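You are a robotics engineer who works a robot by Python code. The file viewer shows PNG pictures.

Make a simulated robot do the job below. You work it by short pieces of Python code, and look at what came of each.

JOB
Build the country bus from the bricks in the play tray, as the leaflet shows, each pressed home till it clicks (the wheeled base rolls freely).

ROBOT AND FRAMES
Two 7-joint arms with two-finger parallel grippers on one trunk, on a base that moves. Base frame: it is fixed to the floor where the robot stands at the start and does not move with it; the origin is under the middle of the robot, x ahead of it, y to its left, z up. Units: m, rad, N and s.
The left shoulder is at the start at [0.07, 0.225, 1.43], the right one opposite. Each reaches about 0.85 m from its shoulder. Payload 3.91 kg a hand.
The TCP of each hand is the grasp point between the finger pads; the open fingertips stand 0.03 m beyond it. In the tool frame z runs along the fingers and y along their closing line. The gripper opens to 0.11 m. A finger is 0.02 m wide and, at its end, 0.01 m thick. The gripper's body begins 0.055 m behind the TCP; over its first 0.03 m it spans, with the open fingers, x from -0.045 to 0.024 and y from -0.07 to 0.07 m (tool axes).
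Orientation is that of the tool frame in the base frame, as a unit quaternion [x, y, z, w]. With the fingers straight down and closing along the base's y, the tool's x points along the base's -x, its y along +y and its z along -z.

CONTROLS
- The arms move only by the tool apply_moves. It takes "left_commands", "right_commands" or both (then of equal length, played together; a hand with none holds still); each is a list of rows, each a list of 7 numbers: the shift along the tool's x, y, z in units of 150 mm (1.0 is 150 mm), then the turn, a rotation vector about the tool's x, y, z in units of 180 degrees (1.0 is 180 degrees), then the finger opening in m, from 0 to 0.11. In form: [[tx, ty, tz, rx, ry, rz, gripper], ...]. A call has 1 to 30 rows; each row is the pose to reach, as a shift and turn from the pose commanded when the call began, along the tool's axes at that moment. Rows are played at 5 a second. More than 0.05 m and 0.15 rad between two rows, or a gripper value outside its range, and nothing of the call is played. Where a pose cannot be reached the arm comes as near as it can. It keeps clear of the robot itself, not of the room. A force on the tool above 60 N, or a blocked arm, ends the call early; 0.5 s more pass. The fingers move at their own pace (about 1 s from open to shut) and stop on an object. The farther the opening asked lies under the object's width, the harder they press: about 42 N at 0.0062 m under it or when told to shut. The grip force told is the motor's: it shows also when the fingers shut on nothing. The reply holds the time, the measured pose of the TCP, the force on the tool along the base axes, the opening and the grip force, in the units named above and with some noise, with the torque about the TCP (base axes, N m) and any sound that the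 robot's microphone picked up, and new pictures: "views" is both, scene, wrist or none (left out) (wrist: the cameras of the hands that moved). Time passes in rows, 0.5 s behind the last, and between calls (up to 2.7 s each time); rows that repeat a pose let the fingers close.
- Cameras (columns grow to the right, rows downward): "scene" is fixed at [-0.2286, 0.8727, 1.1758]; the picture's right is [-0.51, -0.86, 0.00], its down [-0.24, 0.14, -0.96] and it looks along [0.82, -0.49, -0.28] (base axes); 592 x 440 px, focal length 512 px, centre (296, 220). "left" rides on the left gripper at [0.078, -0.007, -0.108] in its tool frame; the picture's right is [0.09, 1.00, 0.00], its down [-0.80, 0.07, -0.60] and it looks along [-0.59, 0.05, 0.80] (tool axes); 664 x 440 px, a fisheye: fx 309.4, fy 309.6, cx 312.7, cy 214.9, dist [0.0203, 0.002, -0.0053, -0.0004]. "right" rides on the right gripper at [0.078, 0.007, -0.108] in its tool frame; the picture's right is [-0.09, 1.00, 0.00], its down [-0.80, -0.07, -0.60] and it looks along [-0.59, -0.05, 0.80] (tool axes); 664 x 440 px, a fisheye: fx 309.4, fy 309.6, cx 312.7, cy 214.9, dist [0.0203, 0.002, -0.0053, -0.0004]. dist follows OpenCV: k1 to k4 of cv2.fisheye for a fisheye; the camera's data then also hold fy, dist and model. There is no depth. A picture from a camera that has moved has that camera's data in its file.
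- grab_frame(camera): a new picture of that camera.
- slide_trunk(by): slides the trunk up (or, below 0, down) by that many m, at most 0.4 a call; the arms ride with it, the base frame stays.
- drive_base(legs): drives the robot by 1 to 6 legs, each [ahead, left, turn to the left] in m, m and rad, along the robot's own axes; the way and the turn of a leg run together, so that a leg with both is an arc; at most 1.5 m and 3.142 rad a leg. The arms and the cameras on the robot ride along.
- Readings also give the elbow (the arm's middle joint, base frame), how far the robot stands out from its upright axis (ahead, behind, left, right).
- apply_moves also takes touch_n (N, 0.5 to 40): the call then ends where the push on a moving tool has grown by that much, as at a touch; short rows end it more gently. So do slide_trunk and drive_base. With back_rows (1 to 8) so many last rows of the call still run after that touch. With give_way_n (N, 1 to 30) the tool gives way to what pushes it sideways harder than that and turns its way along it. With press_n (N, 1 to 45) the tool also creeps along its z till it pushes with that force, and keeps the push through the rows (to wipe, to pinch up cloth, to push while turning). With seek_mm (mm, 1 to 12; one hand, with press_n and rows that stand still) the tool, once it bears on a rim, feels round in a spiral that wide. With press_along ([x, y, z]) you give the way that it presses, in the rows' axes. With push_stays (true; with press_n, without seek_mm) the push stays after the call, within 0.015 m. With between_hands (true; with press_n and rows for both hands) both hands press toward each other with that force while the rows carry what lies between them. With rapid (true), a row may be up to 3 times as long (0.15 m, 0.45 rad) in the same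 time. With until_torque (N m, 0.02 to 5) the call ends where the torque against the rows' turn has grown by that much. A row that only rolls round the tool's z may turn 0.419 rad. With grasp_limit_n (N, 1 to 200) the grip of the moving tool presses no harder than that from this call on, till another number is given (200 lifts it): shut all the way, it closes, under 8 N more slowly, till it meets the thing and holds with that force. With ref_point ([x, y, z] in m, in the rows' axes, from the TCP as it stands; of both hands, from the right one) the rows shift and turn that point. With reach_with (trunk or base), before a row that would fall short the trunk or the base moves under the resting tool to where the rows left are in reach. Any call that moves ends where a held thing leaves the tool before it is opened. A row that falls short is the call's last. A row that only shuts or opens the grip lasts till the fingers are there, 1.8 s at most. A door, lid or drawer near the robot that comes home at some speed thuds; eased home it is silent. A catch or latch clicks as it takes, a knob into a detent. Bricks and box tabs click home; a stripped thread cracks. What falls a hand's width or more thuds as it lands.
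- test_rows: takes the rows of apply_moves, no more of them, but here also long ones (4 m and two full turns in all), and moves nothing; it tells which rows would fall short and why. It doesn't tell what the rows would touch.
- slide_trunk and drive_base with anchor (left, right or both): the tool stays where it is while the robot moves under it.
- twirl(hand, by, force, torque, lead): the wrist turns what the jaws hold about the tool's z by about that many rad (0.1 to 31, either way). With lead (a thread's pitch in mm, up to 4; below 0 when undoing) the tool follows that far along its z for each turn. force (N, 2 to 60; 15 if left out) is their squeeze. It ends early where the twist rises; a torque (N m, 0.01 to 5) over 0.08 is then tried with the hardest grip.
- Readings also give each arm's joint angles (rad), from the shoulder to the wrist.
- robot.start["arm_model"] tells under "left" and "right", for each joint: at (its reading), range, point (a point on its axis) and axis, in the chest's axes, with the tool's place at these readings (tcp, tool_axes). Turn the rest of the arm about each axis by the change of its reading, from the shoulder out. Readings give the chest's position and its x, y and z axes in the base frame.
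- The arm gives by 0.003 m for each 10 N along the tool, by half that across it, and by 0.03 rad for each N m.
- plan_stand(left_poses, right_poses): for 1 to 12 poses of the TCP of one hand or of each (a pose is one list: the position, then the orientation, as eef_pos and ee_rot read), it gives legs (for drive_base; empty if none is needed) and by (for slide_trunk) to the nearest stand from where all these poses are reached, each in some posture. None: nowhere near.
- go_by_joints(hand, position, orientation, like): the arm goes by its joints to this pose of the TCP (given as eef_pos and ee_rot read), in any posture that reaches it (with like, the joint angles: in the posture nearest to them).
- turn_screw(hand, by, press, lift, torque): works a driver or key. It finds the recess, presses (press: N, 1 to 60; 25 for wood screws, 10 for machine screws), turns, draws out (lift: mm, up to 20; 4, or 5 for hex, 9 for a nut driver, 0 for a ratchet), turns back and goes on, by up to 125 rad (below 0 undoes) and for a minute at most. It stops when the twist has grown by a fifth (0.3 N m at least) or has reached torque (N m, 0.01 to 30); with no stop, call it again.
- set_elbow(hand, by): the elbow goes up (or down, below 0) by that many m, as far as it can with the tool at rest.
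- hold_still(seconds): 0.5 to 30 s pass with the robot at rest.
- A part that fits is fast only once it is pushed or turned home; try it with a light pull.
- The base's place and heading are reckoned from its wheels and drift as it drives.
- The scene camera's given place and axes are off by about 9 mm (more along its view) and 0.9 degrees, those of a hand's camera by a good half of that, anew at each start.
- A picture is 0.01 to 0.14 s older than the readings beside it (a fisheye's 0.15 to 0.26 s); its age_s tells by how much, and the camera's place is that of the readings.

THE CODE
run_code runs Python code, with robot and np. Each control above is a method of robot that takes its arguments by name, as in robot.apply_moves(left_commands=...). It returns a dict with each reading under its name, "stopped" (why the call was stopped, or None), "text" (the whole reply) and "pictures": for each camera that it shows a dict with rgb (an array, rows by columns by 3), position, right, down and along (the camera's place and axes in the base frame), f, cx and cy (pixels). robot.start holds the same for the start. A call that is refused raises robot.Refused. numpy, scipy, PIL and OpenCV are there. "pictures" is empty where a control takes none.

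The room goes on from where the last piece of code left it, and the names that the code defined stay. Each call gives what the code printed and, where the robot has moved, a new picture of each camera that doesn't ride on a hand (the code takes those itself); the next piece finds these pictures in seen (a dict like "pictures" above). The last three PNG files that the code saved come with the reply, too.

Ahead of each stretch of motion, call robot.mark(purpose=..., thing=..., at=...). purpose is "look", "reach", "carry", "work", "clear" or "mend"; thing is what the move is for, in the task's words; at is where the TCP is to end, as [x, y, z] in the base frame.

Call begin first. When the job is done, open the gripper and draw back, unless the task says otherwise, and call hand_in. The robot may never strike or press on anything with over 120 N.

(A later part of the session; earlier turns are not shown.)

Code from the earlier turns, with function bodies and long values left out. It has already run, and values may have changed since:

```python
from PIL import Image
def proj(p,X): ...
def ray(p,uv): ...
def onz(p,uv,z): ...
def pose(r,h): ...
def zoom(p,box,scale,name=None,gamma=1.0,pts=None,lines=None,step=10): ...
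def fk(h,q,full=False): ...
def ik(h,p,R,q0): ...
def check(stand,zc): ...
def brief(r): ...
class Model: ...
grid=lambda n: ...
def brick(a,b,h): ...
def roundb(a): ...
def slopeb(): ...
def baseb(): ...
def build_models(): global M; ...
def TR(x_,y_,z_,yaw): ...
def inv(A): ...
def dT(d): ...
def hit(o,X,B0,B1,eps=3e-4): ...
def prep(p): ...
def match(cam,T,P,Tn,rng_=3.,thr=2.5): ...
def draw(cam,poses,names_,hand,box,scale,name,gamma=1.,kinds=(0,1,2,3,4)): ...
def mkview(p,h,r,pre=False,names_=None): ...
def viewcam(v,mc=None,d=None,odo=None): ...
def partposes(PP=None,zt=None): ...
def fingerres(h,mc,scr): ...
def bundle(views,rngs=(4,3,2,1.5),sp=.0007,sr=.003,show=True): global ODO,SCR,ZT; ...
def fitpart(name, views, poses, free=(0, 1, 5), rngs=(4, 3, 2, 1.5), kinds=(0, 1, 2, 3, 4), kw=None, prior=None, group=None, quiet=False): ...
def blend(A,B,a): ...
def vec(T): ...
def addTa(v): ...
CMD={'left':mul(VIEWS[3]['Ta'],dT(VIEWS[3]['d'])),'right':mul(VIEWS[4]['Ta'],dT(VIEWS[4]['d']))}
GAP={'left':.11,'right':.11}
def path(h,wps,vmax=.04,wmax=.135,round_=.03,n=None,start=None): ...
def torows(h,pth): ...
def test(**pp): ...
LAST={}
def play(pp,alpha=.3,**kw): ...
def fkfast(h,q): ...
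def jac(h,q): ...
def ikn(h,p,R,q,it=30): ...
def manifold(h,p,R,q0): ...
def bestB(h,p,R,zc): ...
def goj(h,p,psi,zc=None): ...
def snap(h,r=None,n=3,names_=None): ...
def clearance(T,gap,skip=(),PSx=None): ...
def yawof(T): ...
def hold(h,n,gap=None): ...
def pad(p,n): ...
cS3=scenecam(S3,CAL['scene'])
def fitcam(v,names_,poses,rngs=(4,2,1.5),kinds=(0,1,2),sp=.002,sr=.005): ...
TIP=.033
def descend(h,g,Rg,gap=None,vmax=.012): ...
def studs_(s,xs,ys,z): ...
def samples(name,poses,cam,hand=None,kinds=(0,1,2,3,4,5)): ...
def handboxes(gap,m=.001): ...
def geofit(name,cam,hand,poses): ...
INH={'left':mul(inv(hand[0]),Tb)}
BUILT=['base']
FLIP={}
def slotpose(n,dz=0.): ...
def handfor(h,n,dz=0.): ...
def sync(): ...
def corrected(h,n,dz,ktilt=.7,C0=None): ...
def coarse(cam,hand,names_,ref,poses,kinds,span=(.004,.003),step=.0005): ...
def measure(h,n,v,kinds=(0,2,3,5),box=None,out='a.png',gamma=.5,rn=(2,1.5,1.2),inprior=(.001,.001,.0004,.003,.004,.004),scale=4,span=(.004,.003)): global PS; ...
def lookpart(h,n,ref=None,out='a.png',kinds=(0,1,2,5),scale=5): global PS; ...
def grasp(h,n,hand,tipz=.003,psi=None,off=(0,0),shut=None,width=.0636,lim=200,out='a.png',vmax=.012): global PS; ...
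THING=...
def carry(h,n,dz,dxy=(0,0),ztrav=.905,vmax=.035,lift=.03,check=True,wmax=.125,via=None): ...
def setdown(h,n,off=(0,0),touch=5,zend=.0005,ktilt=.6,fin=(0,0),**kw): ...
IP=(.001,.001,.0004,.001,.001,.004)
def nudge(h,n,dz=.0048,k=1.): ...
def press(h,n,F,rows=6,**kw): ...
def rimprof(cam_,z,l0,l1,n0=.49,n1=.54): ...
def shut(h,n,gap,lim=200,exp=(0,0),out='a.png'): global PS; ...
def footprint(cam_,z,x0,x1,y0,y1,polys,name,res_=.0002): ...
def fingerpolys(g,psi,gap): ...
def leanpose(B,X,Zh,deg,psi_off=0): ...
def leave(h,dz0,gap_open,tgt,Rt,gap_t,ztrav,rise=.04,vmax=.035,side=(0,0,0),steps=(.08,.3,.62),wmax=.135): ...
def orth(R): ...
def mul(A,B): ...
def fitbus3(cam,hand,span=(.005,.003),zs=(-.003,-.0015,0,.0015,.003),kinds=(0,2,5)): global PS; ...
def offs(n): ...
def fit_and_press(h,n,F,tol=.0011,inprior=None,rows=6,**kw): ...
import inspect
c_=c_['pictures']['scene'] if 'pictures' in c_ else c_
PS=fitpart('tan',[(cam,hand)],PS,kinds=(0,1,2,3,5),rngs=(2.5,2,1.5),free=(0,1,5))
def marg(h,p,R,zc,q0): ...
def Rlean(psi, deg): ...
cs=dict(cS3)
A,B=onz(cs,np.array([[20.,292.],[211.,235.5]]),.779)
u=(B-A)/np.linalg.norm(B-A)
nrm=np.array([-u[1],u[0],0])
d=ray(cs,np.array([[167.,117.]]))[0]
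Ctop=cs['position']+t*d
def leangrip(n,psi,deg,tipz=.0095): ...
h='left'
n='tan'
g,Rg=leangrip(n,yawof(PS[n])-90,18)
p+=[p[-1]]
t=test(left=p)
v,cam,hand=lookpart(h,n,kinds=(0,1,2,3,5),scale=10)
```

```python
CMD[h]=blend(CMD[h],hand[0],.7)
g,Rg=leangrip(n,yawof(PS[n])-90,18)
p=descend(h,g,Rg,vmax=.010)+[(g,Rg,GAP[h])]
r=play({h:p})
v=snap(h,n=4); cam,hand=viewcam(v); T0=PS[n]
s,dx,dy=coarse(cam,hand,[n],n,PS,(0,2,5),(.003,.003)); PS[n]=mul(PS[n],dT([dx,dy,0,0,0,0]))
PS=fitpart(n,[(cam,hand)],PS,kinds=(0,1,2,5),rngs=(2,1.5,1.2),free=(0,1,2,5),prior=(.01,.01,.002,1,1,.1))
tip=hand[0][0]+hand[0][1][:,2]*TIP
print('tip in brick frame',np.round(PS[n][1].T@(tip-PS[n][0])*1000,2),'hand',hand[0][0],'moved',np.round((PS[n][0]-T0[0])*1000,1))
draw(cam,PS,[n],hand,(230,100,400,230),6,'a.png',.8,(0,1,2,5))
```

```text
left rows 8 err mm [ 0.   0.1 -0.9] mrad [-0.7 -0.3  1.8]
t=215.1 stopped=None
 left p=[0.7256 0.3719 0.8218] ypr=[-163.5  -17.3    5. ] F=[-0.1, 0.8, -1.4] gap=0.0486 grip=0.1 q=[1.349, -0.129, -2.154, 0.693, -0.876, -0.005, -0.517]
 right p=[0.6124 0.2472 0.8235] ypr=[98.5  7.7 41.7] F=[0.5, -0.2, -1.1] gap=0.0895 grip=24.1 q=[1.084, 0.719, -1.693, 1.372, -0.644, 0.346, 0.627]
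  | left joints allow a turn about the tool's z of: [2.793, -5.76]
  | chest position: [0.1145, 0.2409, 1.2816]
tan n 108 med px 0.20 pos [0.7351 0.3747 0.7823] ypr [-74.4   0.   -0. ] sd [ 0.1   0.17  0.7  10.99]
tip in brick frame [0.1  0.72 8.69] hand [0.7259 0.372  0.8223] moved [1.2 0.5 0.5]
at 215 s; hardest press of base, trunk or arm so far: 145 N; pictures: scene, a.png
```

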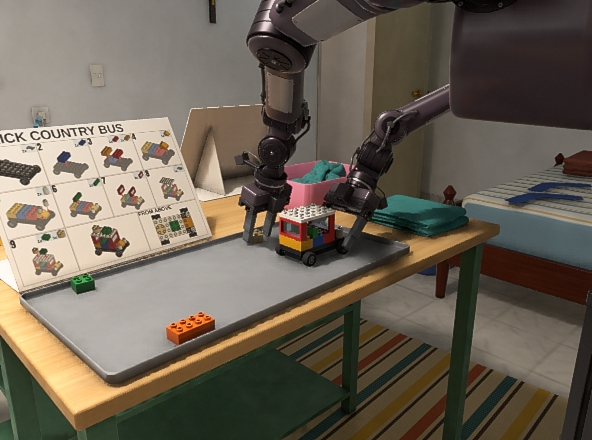

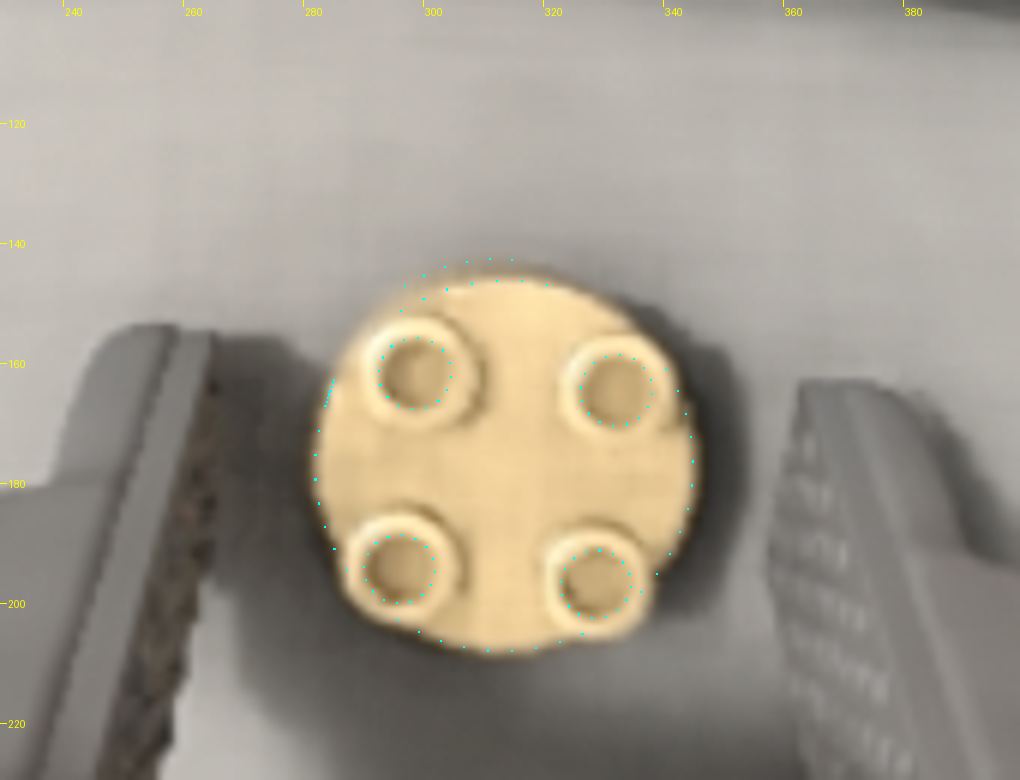

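```python
def shut2(h,n,gap,out='b.png'):
    global PS
    r=play({h:hold(h,1,gap)},grasp_limit_n=200); v=snap(h,n=4); cam,hand=viewcam(v)
    Y=mul(inv(hand[0]),PS[n]); Y[0][1]=0; PS[n]=mul(hand[0],Y)
    PS=fitpart(n,[(cam,hand)],PS,kinds=(0,1,2,5),rngs=(2,1.5,1.2),free=(0,1,2,5),prior=(.01,.01,.0006,1,1,.1))
    INH[h]=mul(inv(hand[0]),PS[n]); tip=hand[0][0]+hand[0][1][:,2]*TIP
    print('in hand',np.round(INH[h][0]*1000,2),np.round(INH[h][1],3).tolist(),'tip',np.round(PS[n][1].T@(tip-PS[n][0])*1000,2))
    draw(cam,PS,[n],hand,(230,100,400,230),6,out,.8,(0,1,2,5)); return r
r=shut2(h,n,.014)
assert .028<r['left_finger_gap']<.033
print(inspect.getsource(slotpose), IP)
r=carry(h,n,dz=.016,ztrav=.945)
v=snap(h,n=4); cam,hand=measure(h,n,v,inprior=IP,box=(200,70,480,270),gamma=.9,scale=5)
```

```text
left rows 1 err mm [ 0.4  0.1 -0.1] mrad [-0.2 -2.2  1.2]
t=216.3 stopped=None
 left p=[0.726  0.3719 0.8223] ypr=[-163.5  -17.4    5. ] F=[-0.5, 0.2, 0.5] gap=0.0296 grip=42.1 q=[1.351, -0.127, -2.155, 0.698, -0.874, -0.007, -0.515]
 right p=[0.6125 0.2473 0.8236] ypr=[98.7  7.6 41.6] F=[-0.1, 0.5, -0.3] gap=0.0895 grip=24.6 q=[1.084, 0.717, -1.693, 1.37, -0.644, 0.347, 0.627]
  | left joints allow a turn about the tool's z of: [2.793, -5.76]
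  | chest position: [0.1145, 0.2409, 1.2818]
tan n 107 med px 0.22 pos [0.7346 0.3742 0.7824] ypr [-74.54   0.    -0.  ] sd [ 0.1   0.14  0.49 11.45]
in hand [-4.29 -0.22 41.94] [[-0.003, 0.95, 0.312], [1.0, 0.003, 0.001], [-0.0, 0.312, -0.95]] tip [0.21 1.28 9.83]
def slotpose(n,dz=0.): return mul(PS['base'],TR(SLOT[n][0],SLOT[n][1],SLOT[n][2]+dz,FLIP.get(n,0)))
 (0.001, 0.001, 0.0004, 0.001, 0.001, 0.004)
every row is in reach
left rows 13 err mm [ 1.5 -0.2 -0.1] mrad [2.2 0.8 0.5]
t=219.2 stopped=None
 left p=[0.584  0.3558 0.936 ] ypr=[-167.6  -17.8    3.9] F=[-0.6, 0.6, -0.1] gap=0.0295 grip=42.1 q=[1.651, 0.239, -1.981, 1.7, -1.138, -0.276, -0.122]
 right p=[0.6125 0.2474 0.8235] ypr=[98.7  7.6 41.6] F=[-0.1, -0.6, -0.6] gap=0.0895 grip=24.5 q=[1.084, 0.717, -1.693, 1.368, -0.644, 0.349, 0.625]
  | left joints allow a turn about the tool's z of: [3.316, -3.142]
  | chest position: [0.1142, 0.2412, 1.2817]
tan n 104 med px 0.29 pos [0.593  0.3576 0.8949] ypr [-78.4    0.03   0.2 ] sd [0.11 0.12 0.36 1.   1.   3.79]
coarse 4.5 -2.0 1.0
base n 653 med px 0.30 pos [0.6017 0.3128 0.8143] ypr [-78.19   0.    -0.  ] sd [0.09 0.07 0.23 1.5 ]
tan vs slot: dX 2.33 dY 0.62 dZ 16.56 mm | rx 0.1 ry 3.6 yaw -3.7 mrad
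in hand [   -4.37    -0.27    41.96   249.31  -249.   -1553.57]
at 219 s; hardest press of base, trunk or arm so far: 145 N; pictures: scene, b.png, a.png
```

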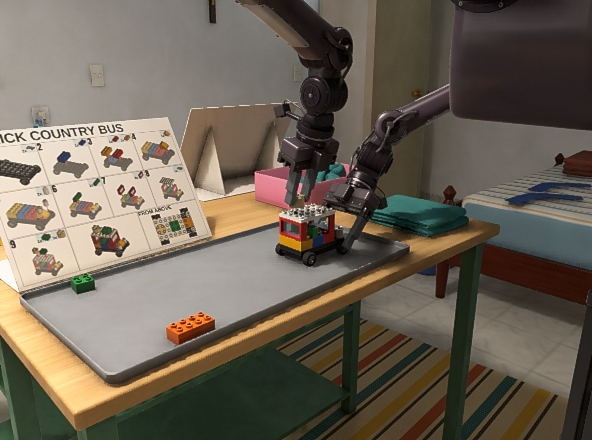

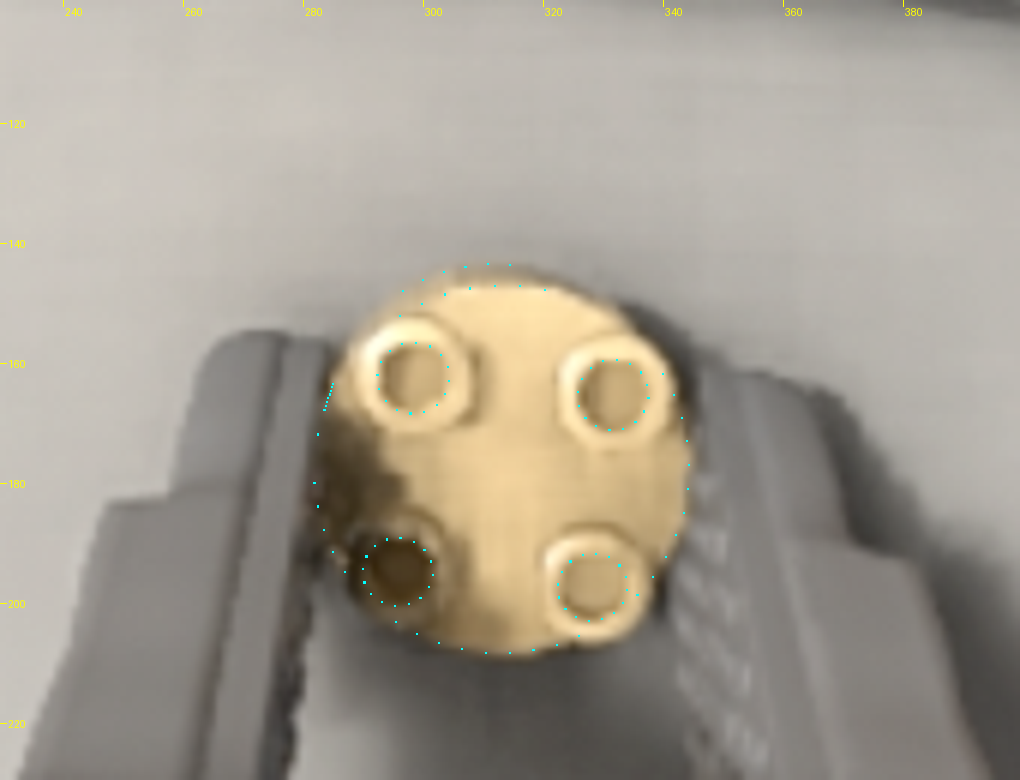

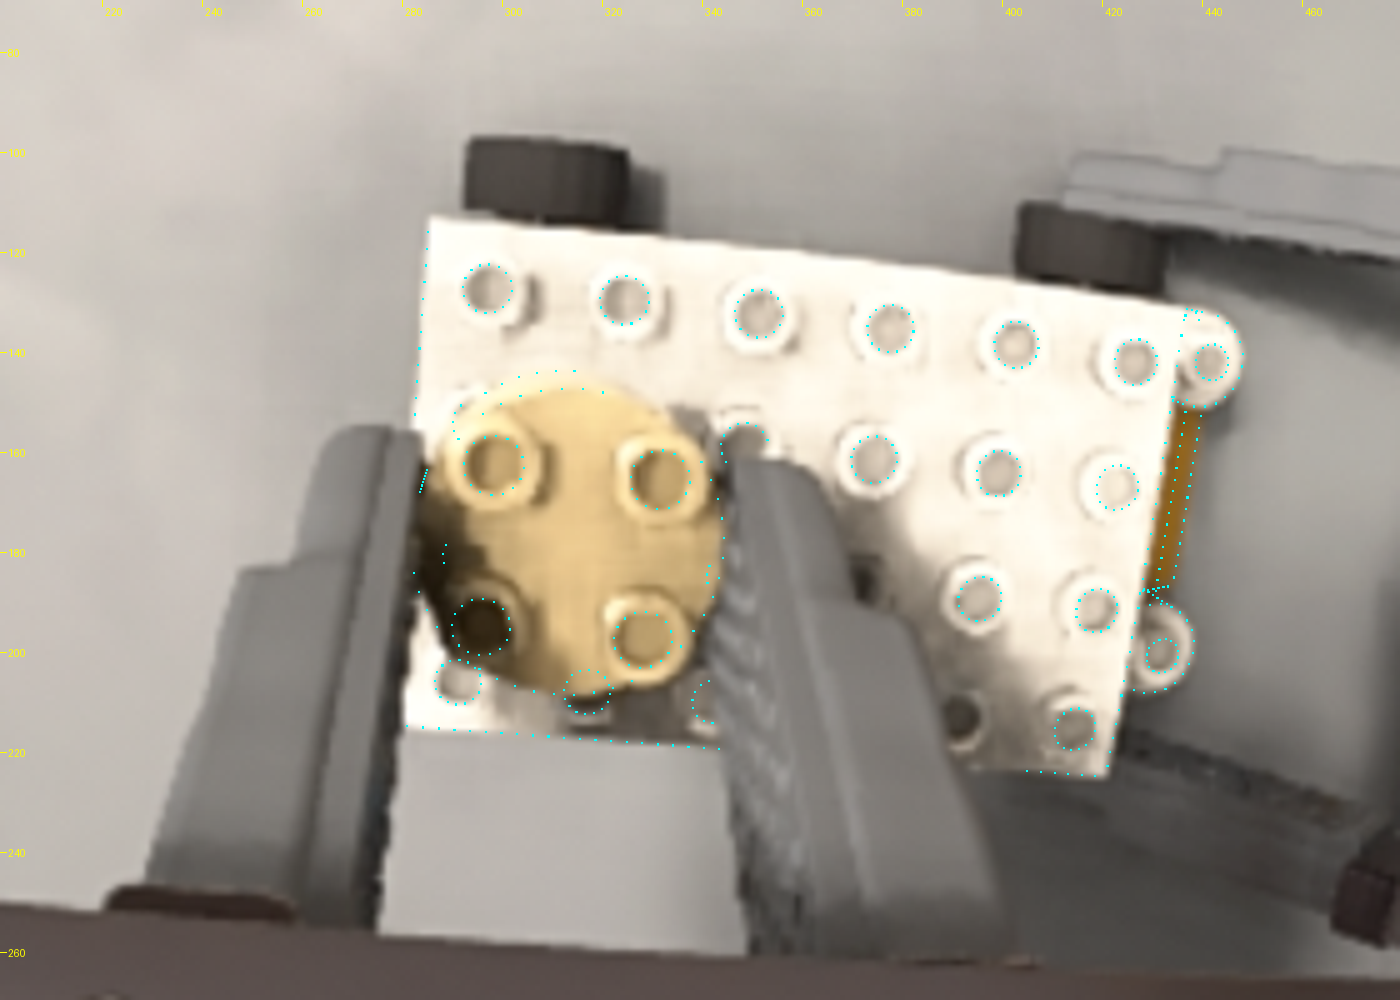

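```python
r=setdown(h,n)
v=snap(h,n=4); cam,hand=measure(h,n,v,inprior=IP,box=(230,80,470,250),gamma=.9,scale=5)
```

```text
left rows 11 err mm [1.6 0.1 2.8] mrad [-4.5  0.1 -2.6]
t=222.3 stopped=stopped in row 11 (left hand): the force on the tool changed by as much as was asked; the commanded pose now lies on the row's line, as far along as the tool got
 left p=[0.5834 0.3582 0.922 ] ypr=[-167.6  -17.8    3.5] F=[-0.9, -1.5, 1.0] gap=0.0295 grip=42.1 q=[1.625, 0.248, -1.998, 1.689, -1.105, -0.297, -0.14]
 right p=[0.6124 0.2475 0.8238] ypr=[98.5  7.6 41.6] F=[1.1, 0.5, -0.2] gap=0.0895 grip=24.3 q=[1.082, 0.717, -1.693, 1.367, -0.644, 0.349, 0.627]
  | left joints allow a turn about the tool's z of: [3.316, -3.316]
  | chest position: [0.1139, 0.2424, 1.2812]
  | stopped in row 11 (left hand): the force on the tool changed by as much as was asked; the commanded pose now lies on the row's line, as far along as the tool got
hand vs home (bus axes, mm) [0.25 1.54 2.49]
tan n 104 med px 0.30 pos [0.5915 0.3602 0.8815] ypr [-78.41  -0.02  -0.32] sd [0.11 0.13 0.37 1.   1.   3.79]
coarse 4.75 -0.5 -0.5
base n 630 med px 0.28 pos [0.6014 0.3133 0.8152] ypr [-78.43   0.    -0.  ] sd [0.08 0.07 0.2  1.42]
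tan vs slot: dX 0.02 dY -0.21 dZ 2.29 mm | rx -0.7 ry -5.5 yaw 0.5 mrad
in hand [   -4.33    -0.29    41.98   249.3   -249.04 -1553.49]
at 222 s; hardest press of base, trunk or arm so far: 145 N; pictures: scene, a.png
```

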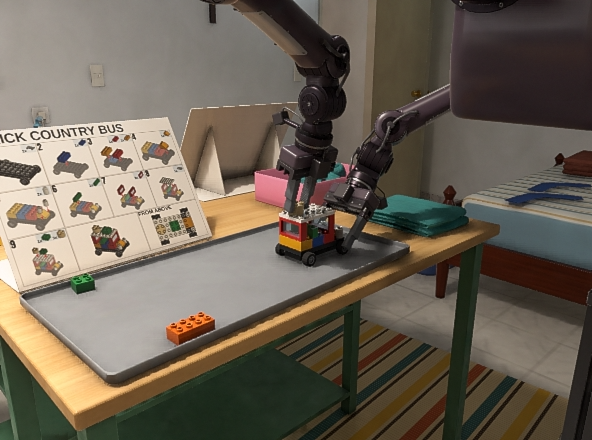

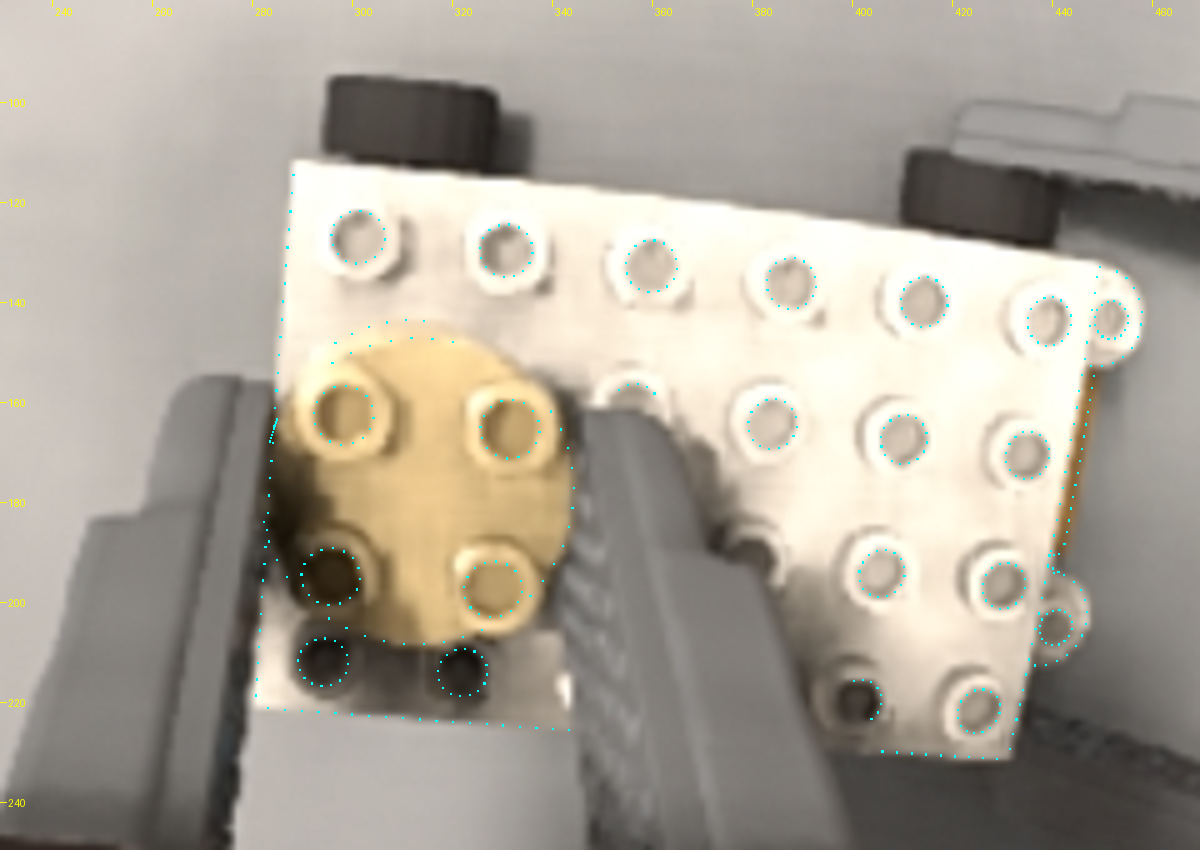

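```python
CMD[h]=(pose(r,h)[0],CMD[h][1])
print(np.round(CMD[h][1].T@[0,0,-1],3))
al=[-np.sin(np.radians(12)),0,np.cos(np.radians(12))]
r=press(h,n,17,rows=6,press_along=[float(x) for x in al])
v=snap(h,n=4); cam,hand=measure(h,n,v,inprior=(.001,.001,.0008,.003,.003,.01),box=(230,80,470,250),gamma=.9,scale=5)
c_=robot.grab_frame(camera='scene'); c_=c_['pictures']['scene'] if 'pictures' in c_ else c_
zoom(c_,(255,175,375,270),10,'b.png',.8)
```

```text
[-0.312 -0.002  0.95 ]
left rows 6 err mm [-1.5  0.2 -3.1] mrad [-1.8 -3.6 -4.3]
t=223.7 stopped=None
 left p=[0.5819 0.3584 0.9189] ypr=[-167.7  -18.     3.6] F=[-5.5, -0.4, 17.5] gap=0.0295 grip=42.1 q=[1.614, 0.243, -2.004, 1.677, -1.096, -0.305, -0.148]
 right p=[0.6121 0.2469 0.8239] ypr=[98.3  7.3 41.6] F=[1.6, -0.5, -1.0] gap=0.0895 grip=24.7 q=[1.082, 0.714, -1.693, 1.361, -0.644, 0.349, 0.628]
  | left joints allow a turn about the tool's z of: [3.142, -3.316]
  | chest position: [0.1101, 0.2407, 1.2803]
  | heard: click
sank mm 3.10 hand vs home (bus axes, mm) [-0.25  0.11 -0.61] mean F [-4.23, -0.61, 11.35] tq [0.08, 0.05, -0.01]
tan n 100 med px 0.28 pos [0.5909 0.3599 0.8776] ypr [-78.45  -0.27  -0.19] sd [0.13 0.18 0.61 2.98 2.96 7.61]
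coarse 4.86 0.0 -1.0
base n 646 med px 0.29 pos [0.6004 0.313  0.8146] ypr [-78.69   0.    -0.  ] sd [0.07 0.07 0.19 1.36]
tan vs slot: dX 0.15 dY -0.16 dZ -1.05 mm | rx 3.9 ry -4.1 yaw 4.1 mrad
in hand [   -4.27    -0.31    41.85   249.44  -249.43 -1553.44]
at 224 s; hardest press of base, trunk or arm so far: 145 N; pictures: scene, a.png, b.png
```

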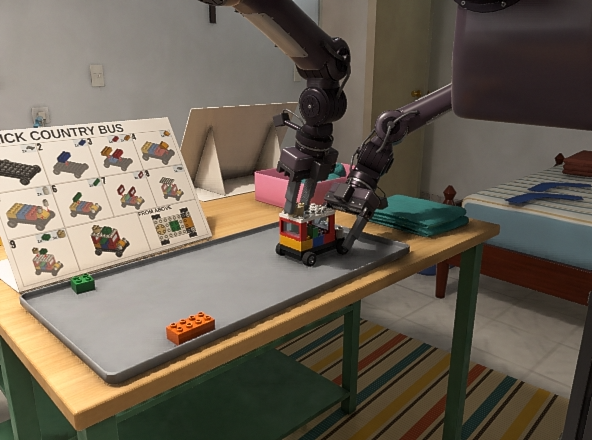

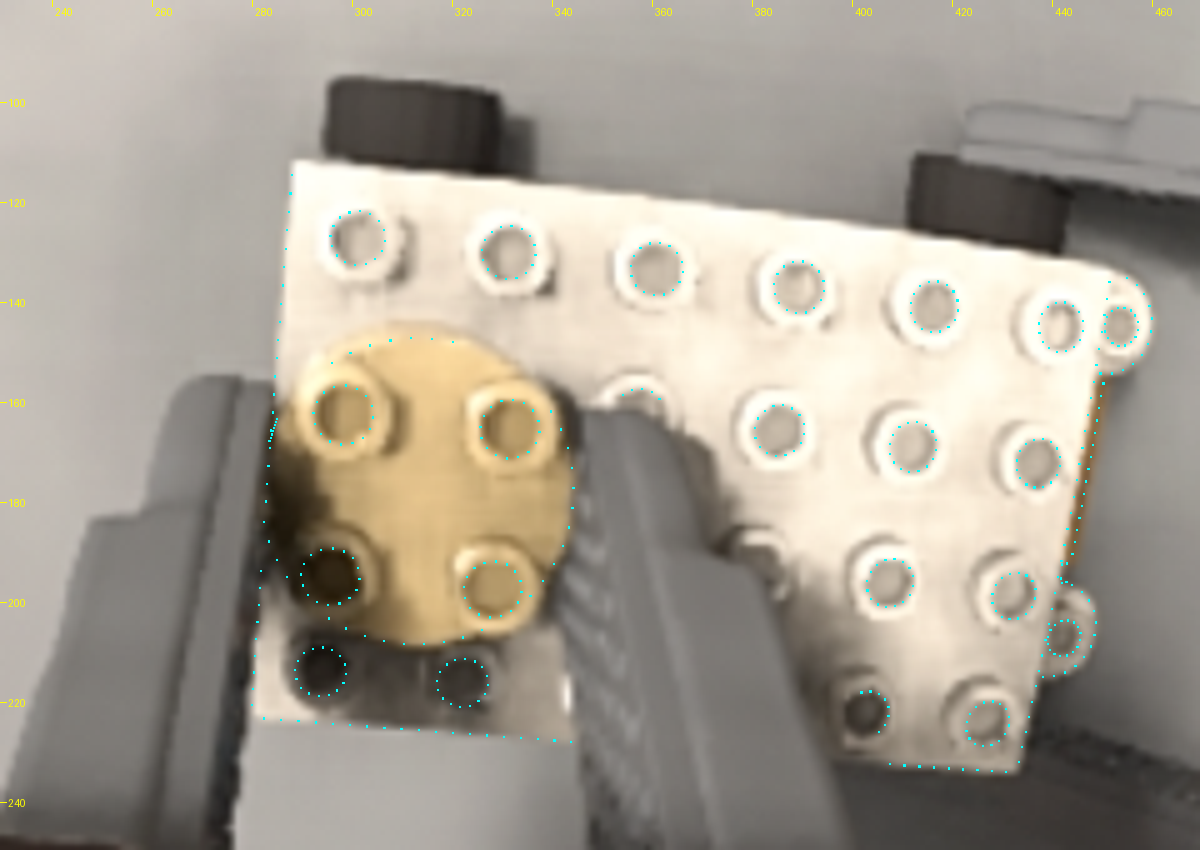

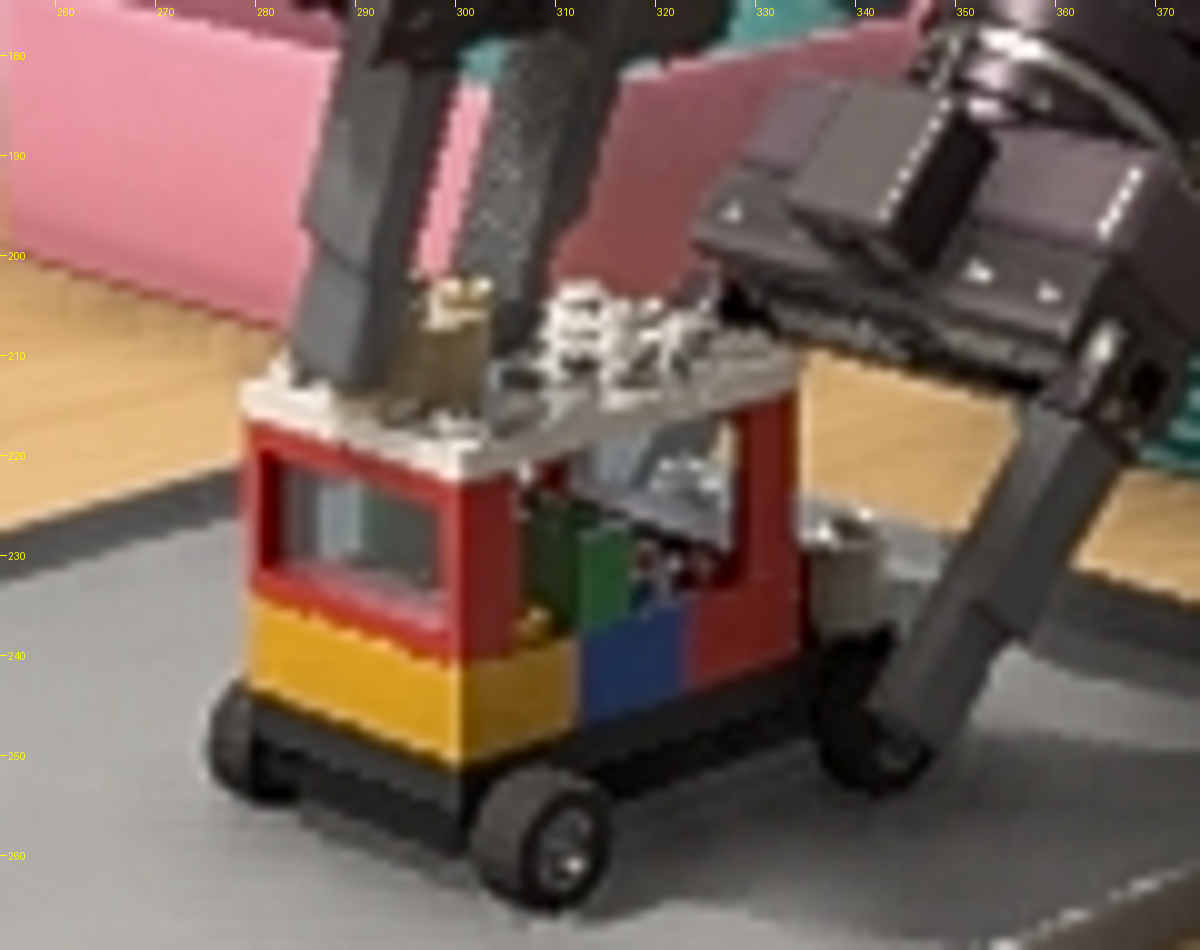

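```python
BUILT.append('tan'); sync()
n='green22'
g,Rg=leangrip(n,yawof(PS[n])-90,16)
p=leave(h,.00041*LAST['Fz'],.046,g+[0,0,.045],Rg,.052,.96,vmax=.038); p+=[p[-1]]
o_=CMD[h][1][:,2].copy(); o_[2]=0; o_/=np.linalg.norm(o_); CMD[h]=(CMD[h][0]+.0011*o_,CMD[h][1])
for q in p: print(np.round(q[0],3),round(q[2],3),clearance((q[0],q[1]),q[2]))
t=test(left=p); t2=test(left=[p[len(p)//2],p[-1],(g,Rg,.048)])
assert 'every row' in t['text'] and 'every row' in t2['text']
robot.mark(purpose='reach',thing=THING[n],at=list(g))
r=play({h:p})
v,cam,hand=lookpart(h,n,kinds=(0,1,2,5),scale=10)
Image.fromarray(cam['rgb'].astype(np.uint8)).resize((1328,880)).save('b.png')
```

```text
[0.583 0.358 0.915] 0.014 {'win2': np.float64(7.1), 'plate': np.float64(0.7), 'tan': np.float64(0.0)}
[0.583 0.358 0.919] 0.014 {'win2': np.float64(10.7), 'plate': np.float64(4.3), 'tan': np.float64(0.0)}
[0.583 0.358 0.919] 0.014 {'win2': np.float64(10.7), 'plate': np.float64(4.3), 'tan': np.float64(0.0)}
[0.583 0.358 0.919] 0.046 {'win2': np.float64(15.4), 'plate': np.float64(4.4), 'tan': np.float64(7.0)}
[0.583 0.358 0.922] 0.046 {'win2': np.float64(17.8), 'plate': np.float64(7.6), 'tan': np.float64(7.0)}
[0.583 0.358 0.931] 0.046 {'plate': np.float64(16.4), 'tan': np.float64(7.1)}
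[0.583 0.358 0.944] 0.046 {'tan': np.float64(14.9)}
[0.583 0.358 0.953] 0.046 {'tan': np.float64(22.0)}
[0.586 0.374 0.97 ] 0.046 {}
[0.593 0.409 0.971] 0.047 {}
[0.6   0.445 0.97 ] 0.047 {}
[0.606 0.48  0.969] 0.048 {}
[0.613 0.516 0.969] 0.048 {}
[0.62  0.551 0.968] 0.049 {}
[0.626 0.587 0.967] 0.049 {}
[0.633 0.622 0.967] 0.05 {}
[0.64  0.658 0.966] 0.051 {}
[0.646 0.693 0.965] 0.051 {}
[0.653 0.729 0.964] 0.052 {}
[0.657 0.752 0.94 ] 0.052 {}
[0.658 0.752 0.904] 0.052 {}
[0.658 0.752 0.877] 0.052 {}
[0.658 0.752 0.868] 0.052 {}
[0.658 0.752 0.868] 0.052 {}
every row is in reach
every row is in reach
left rows 24 err mm [-2.3  0.8 -1.1] mrad [-4.7 -6.5  1.4]
t=229.1 stopped=None
 left p=[0.6553 0.753  0.8669] ypr=[-172.7  -16.3    1.7] F=[-0.5, -0.1, 0.7] gap=0.0517 grip=0.0 q=[1.51, 0.723, -2.162, 0.986, -0.731, 0.209, -1.216]
 right p=[0.6135 0.2505 0.824 ] ypr=[98.5  7.6 41.6] F=[-0.7, 1.0, -1.1] gap=0.0895 grip=23.9 q=[1.086, 0.721, -1.691, 1.374, -0.646, 0.346, 0.628]
  | left joints allow a turn about the tool's z of: [1.92, -6.283]
  | chest position: [0.1128, 0.2432, 1.2787]
green22 n 157 med px 0.22 pos [0.6645 0.7525 0.7818] ypr [-82.92   0.    -0.  ] sd [0.09 0.09 7.63]
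moved by [-0.7 -0.7  0. ] hand-cmd [-1.4  0.1 -0.4]
at 229 s; hardest press of base, trunk or arm so far: 145 N; pictures: scene, a.png, b.png
```

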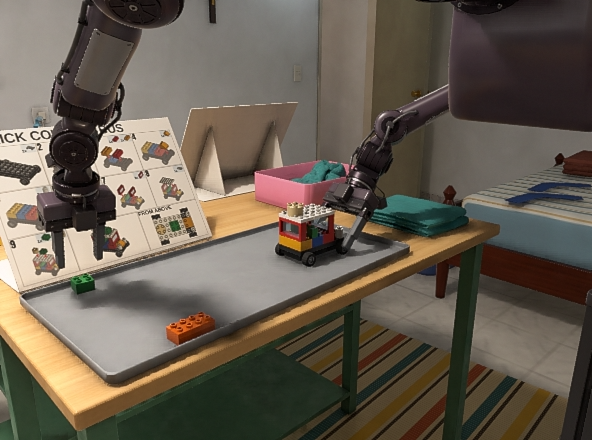

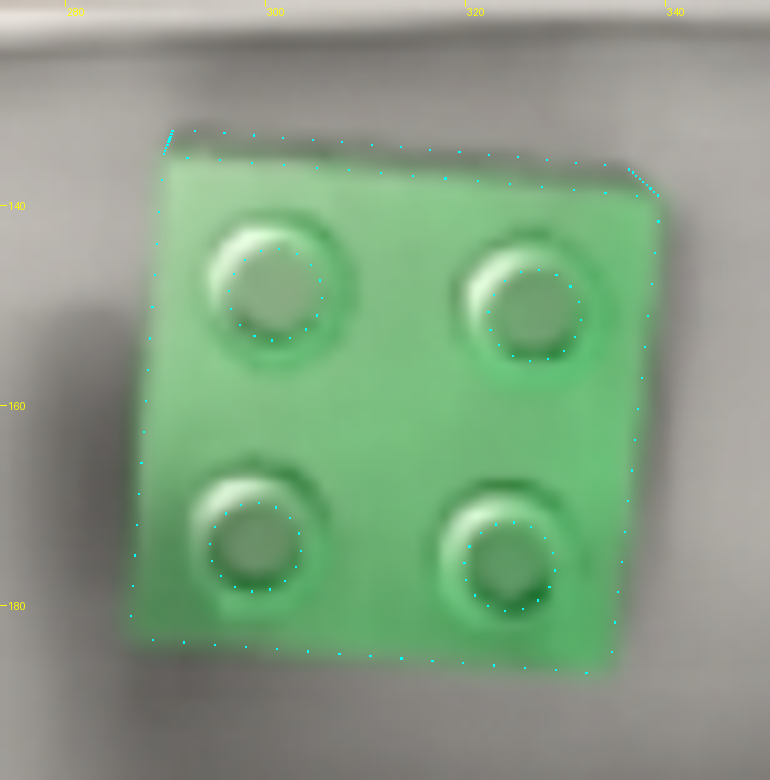

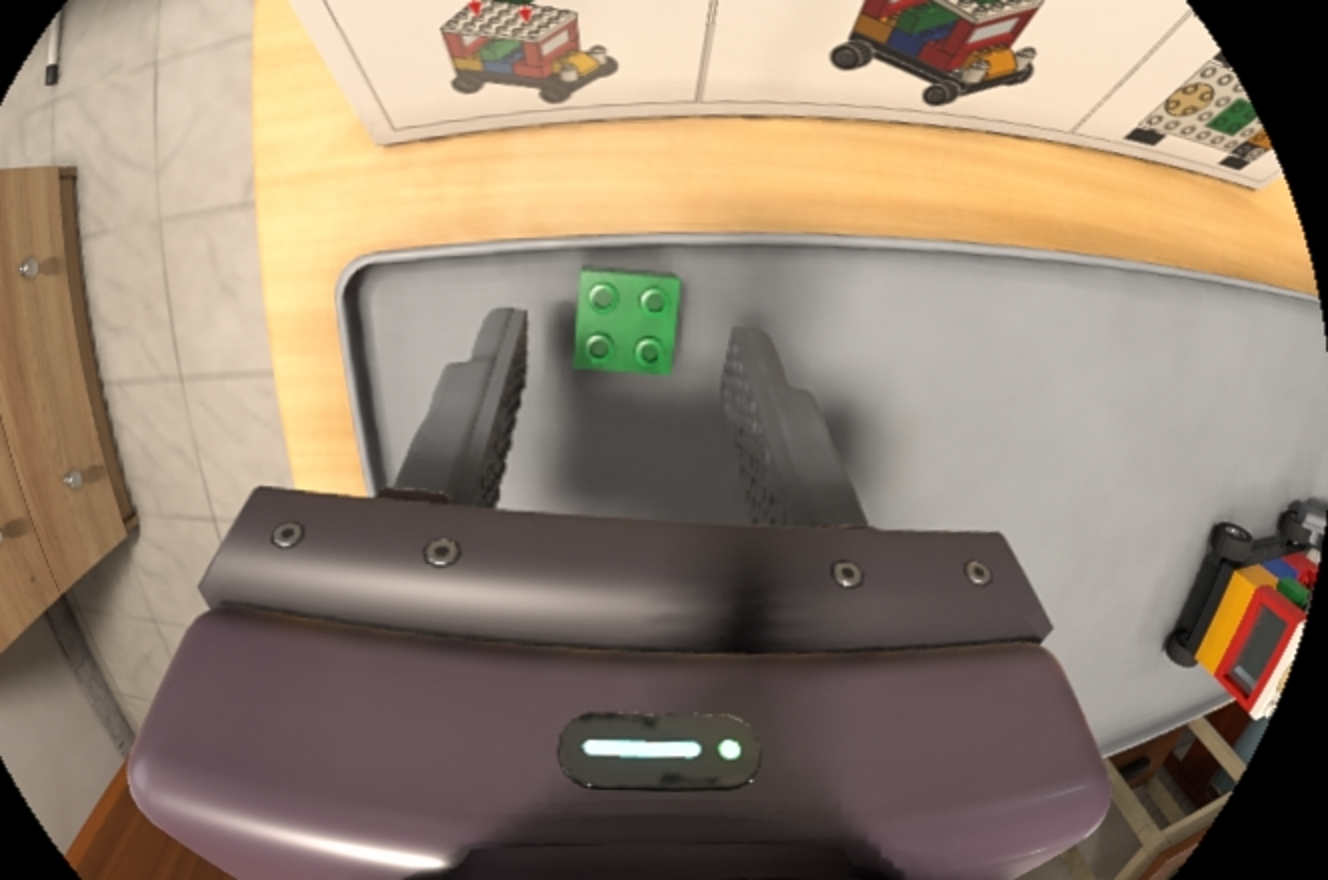

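```python
CMD[h]=blend(CMD[h],hand[0],.7)
g,Rg=leangrip(n,yawof(PS[n])-90,16)
p=descend(h,g,Rg,vmax=.010)+[(g,Rg,GAP[h])]
r=play({h:p})
v=snap(h,n=4); cam,hand=viewcam(v); T0=PS[n]
s,dx,dy=coarse(cam,hand,[n],n,PS,(0,2,5),(.003,.003)); PS[n]=mul(PS[n],dT([dx,dy,0,0,0,0]))
PS=fitpart(n,[(cam,hand)],PS,kinds=(0,1,2,5),rngs=(2,1.5,1.2),free=(0,1,2,5),prior=(.01,.01,.002,1,1,.1))
tip=hand[0][0]+hand[0][1][:,2]*TIP
print('tip in brick frame',np.round(PS[n][1].T@(tip-PS[n][0])*1000,2),'hand',hand[0][0],'moved',np.round((PS[n][0]-T0[0])*1000,1))
draw(cam,PS,[n],hand,(230,100,400,230),6,'a.png',.8,(0,1,2,5))
```

```text
left rows 8 err mm [ 0.3 -0.6 -0.4] mrad [-0.8 -0.3 -2.5]
t=231.1 stopped=None
 left p=[0.6572 0.7509 0.8226] ypr=[-172.8  -15.9    1.9] F=[0.7, 0.6, 0.7] gap=0.0517 grip=0.0 q=[1.393, 0.644, -2.161, 0.848, -0.66, 0.236, -1.218]
 right p=[0.6135 0.2505 0.8239] ypr=[98.5  7.6 41.6] F=[-0.6, -1.1, -0.3] gap=0.0895 grip=24.7 q=[1.086, 0.721, -1.691, 1.374, -0.646, 0.347, 0.628]
  | left joints allow a turn about the tool's z of: [2.094, -6.283]
  | chest position: [0.1129, 0.2431, 1.2787]
green22 n 157 med px 0.23 pos [0.6639 0.753  0.7826] ypr [-83.08   0.    -0.  ] sd [0.08 0.14 0.51 6.2 ]
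tip in brick frame [0.96 1.66 9.11] hand [0.6566 0.7512 0.8235] moved [-0.5  0.6  0.8]
at 231 s; hardest press of base, trunk or arm so far: 145 N; pictures: scene, a.png
```

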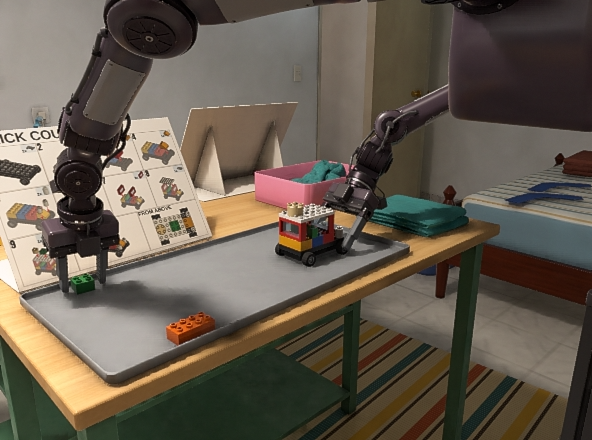

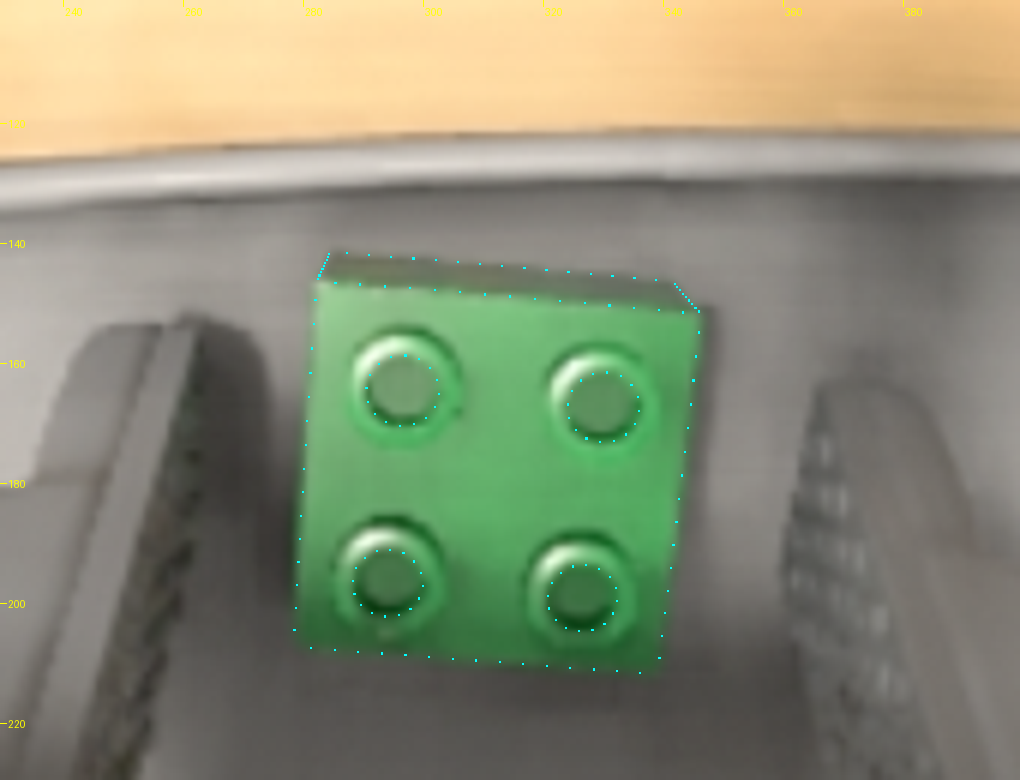

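```python
r=shut2(h,n,.014)
assert .028<r['left_finger_gap']<.033
FLIP['green22']=-90
r=carry(h,n,dz=.026,ztrav=.972)
v=snap(h,n=4); cam,hand=measure(h,n,v,inprior=IP,box=(200,60,440,270),gamma=.9,scale=5)
```

```text
left rows 1 err mm [ 0.6 -0.6 -0.2] mrad [ 5.   6.3 -1. ]
t=231.8 stopped=None
 left p=[0.6576 0.7507 0.8227] ypr=[-172.7  -15.5    2.3] F=[-0.4, 0.1, 0.1] gap=0.0304 grip=41.8 q=[1.393, 0.637, -2.162, 0.841, -0.667, 0.237, -1.218]
 right p=[0.6135 0.2504 0.8238] ypr=[98.5  7.6 41.6] F=[0.0, -0.5, -0.4] gap=0.0895 grip=24.0 q=[1.086, 0.721, -1.691, 1.374, -0.646, 0.347, 0.628]
  | left joints allow a turn about the tool's z of: [2.094, -6.283]
  | chest position: [0.1129, 0.2431, 1.2787]
green22 n 156 med px 0.26 pos [0.6653 0.7522 0.7829] ypr [-82.88   0.    -0.  ] sd [0.08 0.11 0.39 6.14]
in hand [-3.31 -0.06 40.42] [[0.004, 0.962, 0.271], [1.0, -0.002, -0.005], [-0.005, 0.271, -0.962]] tip [0.11 1.17 8.04]
every row is in reach
left rows 23 err mm [ 0.5  0.7 -0. ] mrad [ 2.   2.3 -1.8]
t=236.8 stopped=None
 left p=[0.5991 0.3213 0.9444] ypr=[100.6  -3.2 -15.3] F=[-0.5, 0.1, -0.8] gap=0.0303 grip=41.9 q=[1.747, 0.237, -2.11, 1.539, -0.808, 0.26, -1.785]
 right p=[0.6133 0.2487 0.8232] ypr=[98.5  7.5 41.7] F=[-0.8, 0.4, -1.0] gap=0.0895 grip=24.1 q=[1.086, 0.721, -1.691, 1.374, -0.646, 0.347, 0.628]
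  | left joints allow a turn about the tool's z of: [1.571, -5.061]
  | chest position: [0.1137, 0.2415, 1.2791]
green22 n 151 med px 0.33 pos [0.601  0.3138 0.9045] ypr [-168.87    0.13    0.03] sd [0.09 0.11 0.33 1.   1.   3.44]
coarse 3.98 -0.5 0.5
base n 705 med px 0.32 pos [0.6006 0.3134 0.8149] ypr [-78.55   0.    -0.  ] sd [0.07 0.06 0.22 1.4 ]
green22 vs slot: dX -0.49 dY -0.31 dZ 25.69 mm | rx -1.0 ry -2.1 yaw -5.5 mrad
in hand [-3.45 -0.01 40.45]
at 237 s; hardest press of base, trunk or arm so far: 145 N; pictures: scene, b.png, a.png
```

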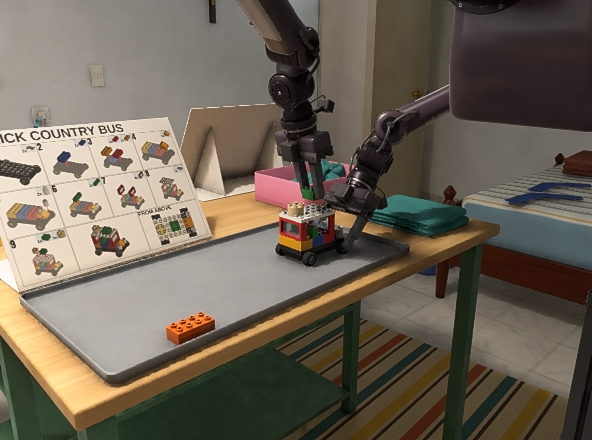

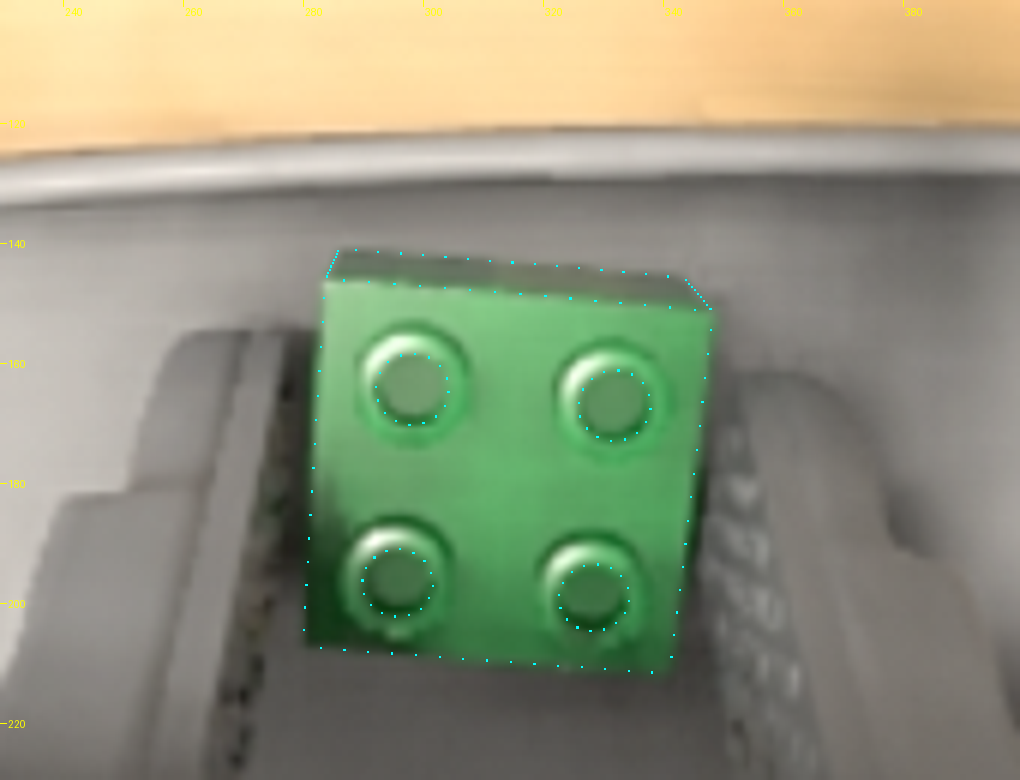

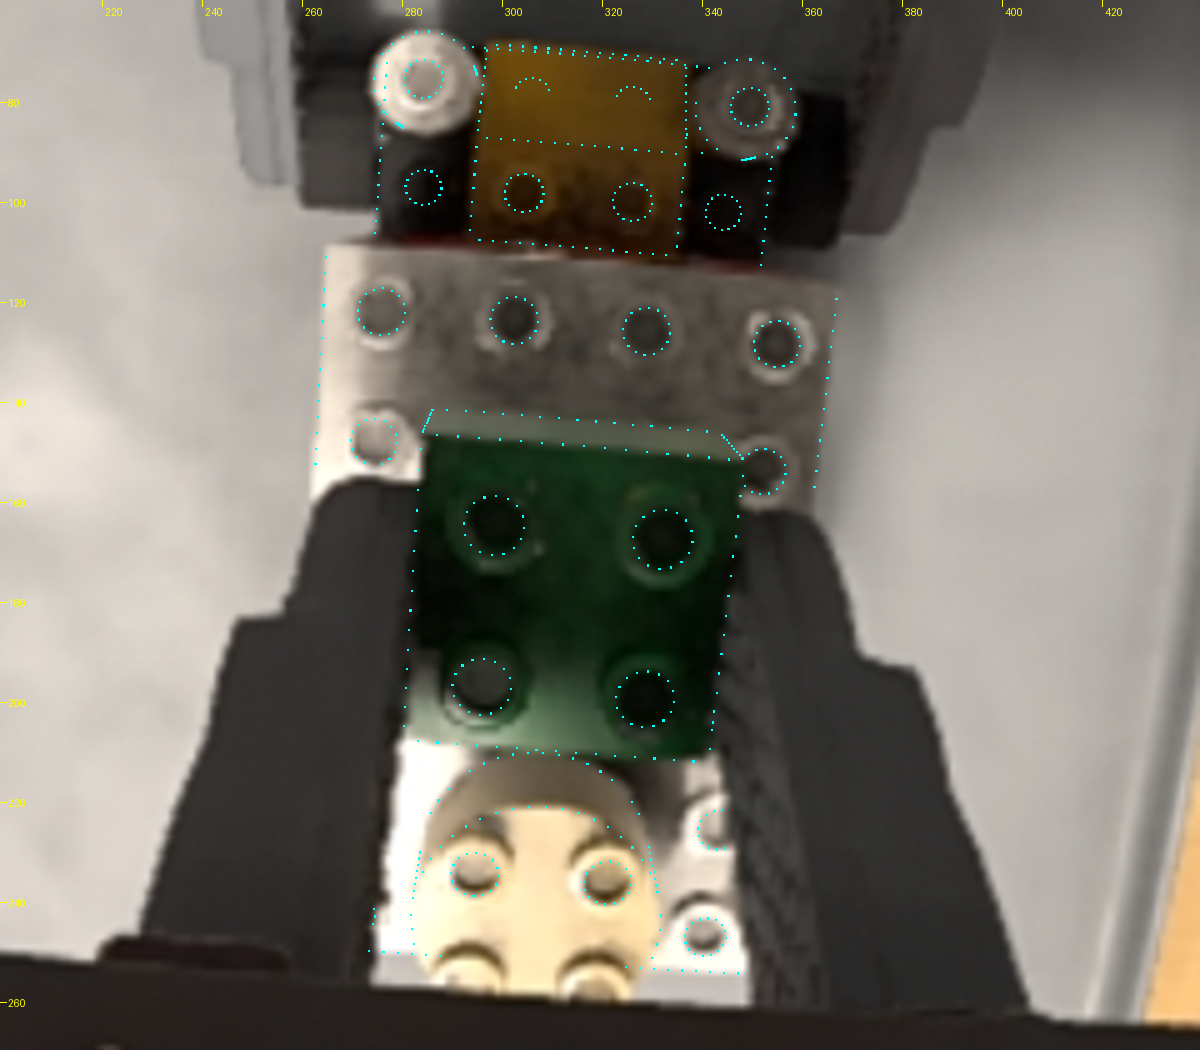

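```python
r=setdown(h,n)
v=snap(h,n=4); cam,hand=measure(h,n,v,inprior=IP,box=(200,40,440,270),gamma=.8,scale=5)
```

```text
left rows 13 err mm [-0.1  1.3  3.4] mrad [ 1.9  0.9 -0.8]
t=239.7 stopped=None
 left p=[0.5982 0.3217 0.9218] ypr=[100.9  -3.4 -15.3] F=[1.6, 0.3, 3.5] gap=0.0303 grip=41.6 q=[1.7, 0.223, -2.128, 1.513, -0.78, 0.227, -1.792]
 right p=[0.6132 0.2486 0.823 ] ypr=[98.6  7.6 41.4] F=[0.6, -0.1, -1.4] gap=0.0895 grip=24.3 q=[1.086, 0.719, -1.691, 1.372, -0.646, 0.347, 0.628]
  | left joints allow a turn about the tool's z of: [1.571, -5.236]
  | chest position: [0.1135, 0.2416, 1.2792]
hand vs home (bus axes, mm) [-1.28  0.2   3.09]
green22 n 155 med px 0.29 pos [0.6003 0.3135 0.8818] ypr [-168.48   -0.06    0.03] sd [0.09 0.11 0.34 1.   1.   3.48]
coarse 3.79 0.0 0.0
base n 628 med px 0.37 pos [0.6003 0.3135 0.8146] ypr [-78.43   0.    -0.  ] sd [0.06 0.06 0.22 1.58]
green22 vs slot: dX -0.05 dY -0.05 dZ 3.22 mm | rx -0.4 ry 1.1 yaw -0.9 mrad
in hand [-3.43  0.01 40.49]
at 240 s; hardest press of base, trunk or arm so far: 145 N; pictures: scene, a.png
```

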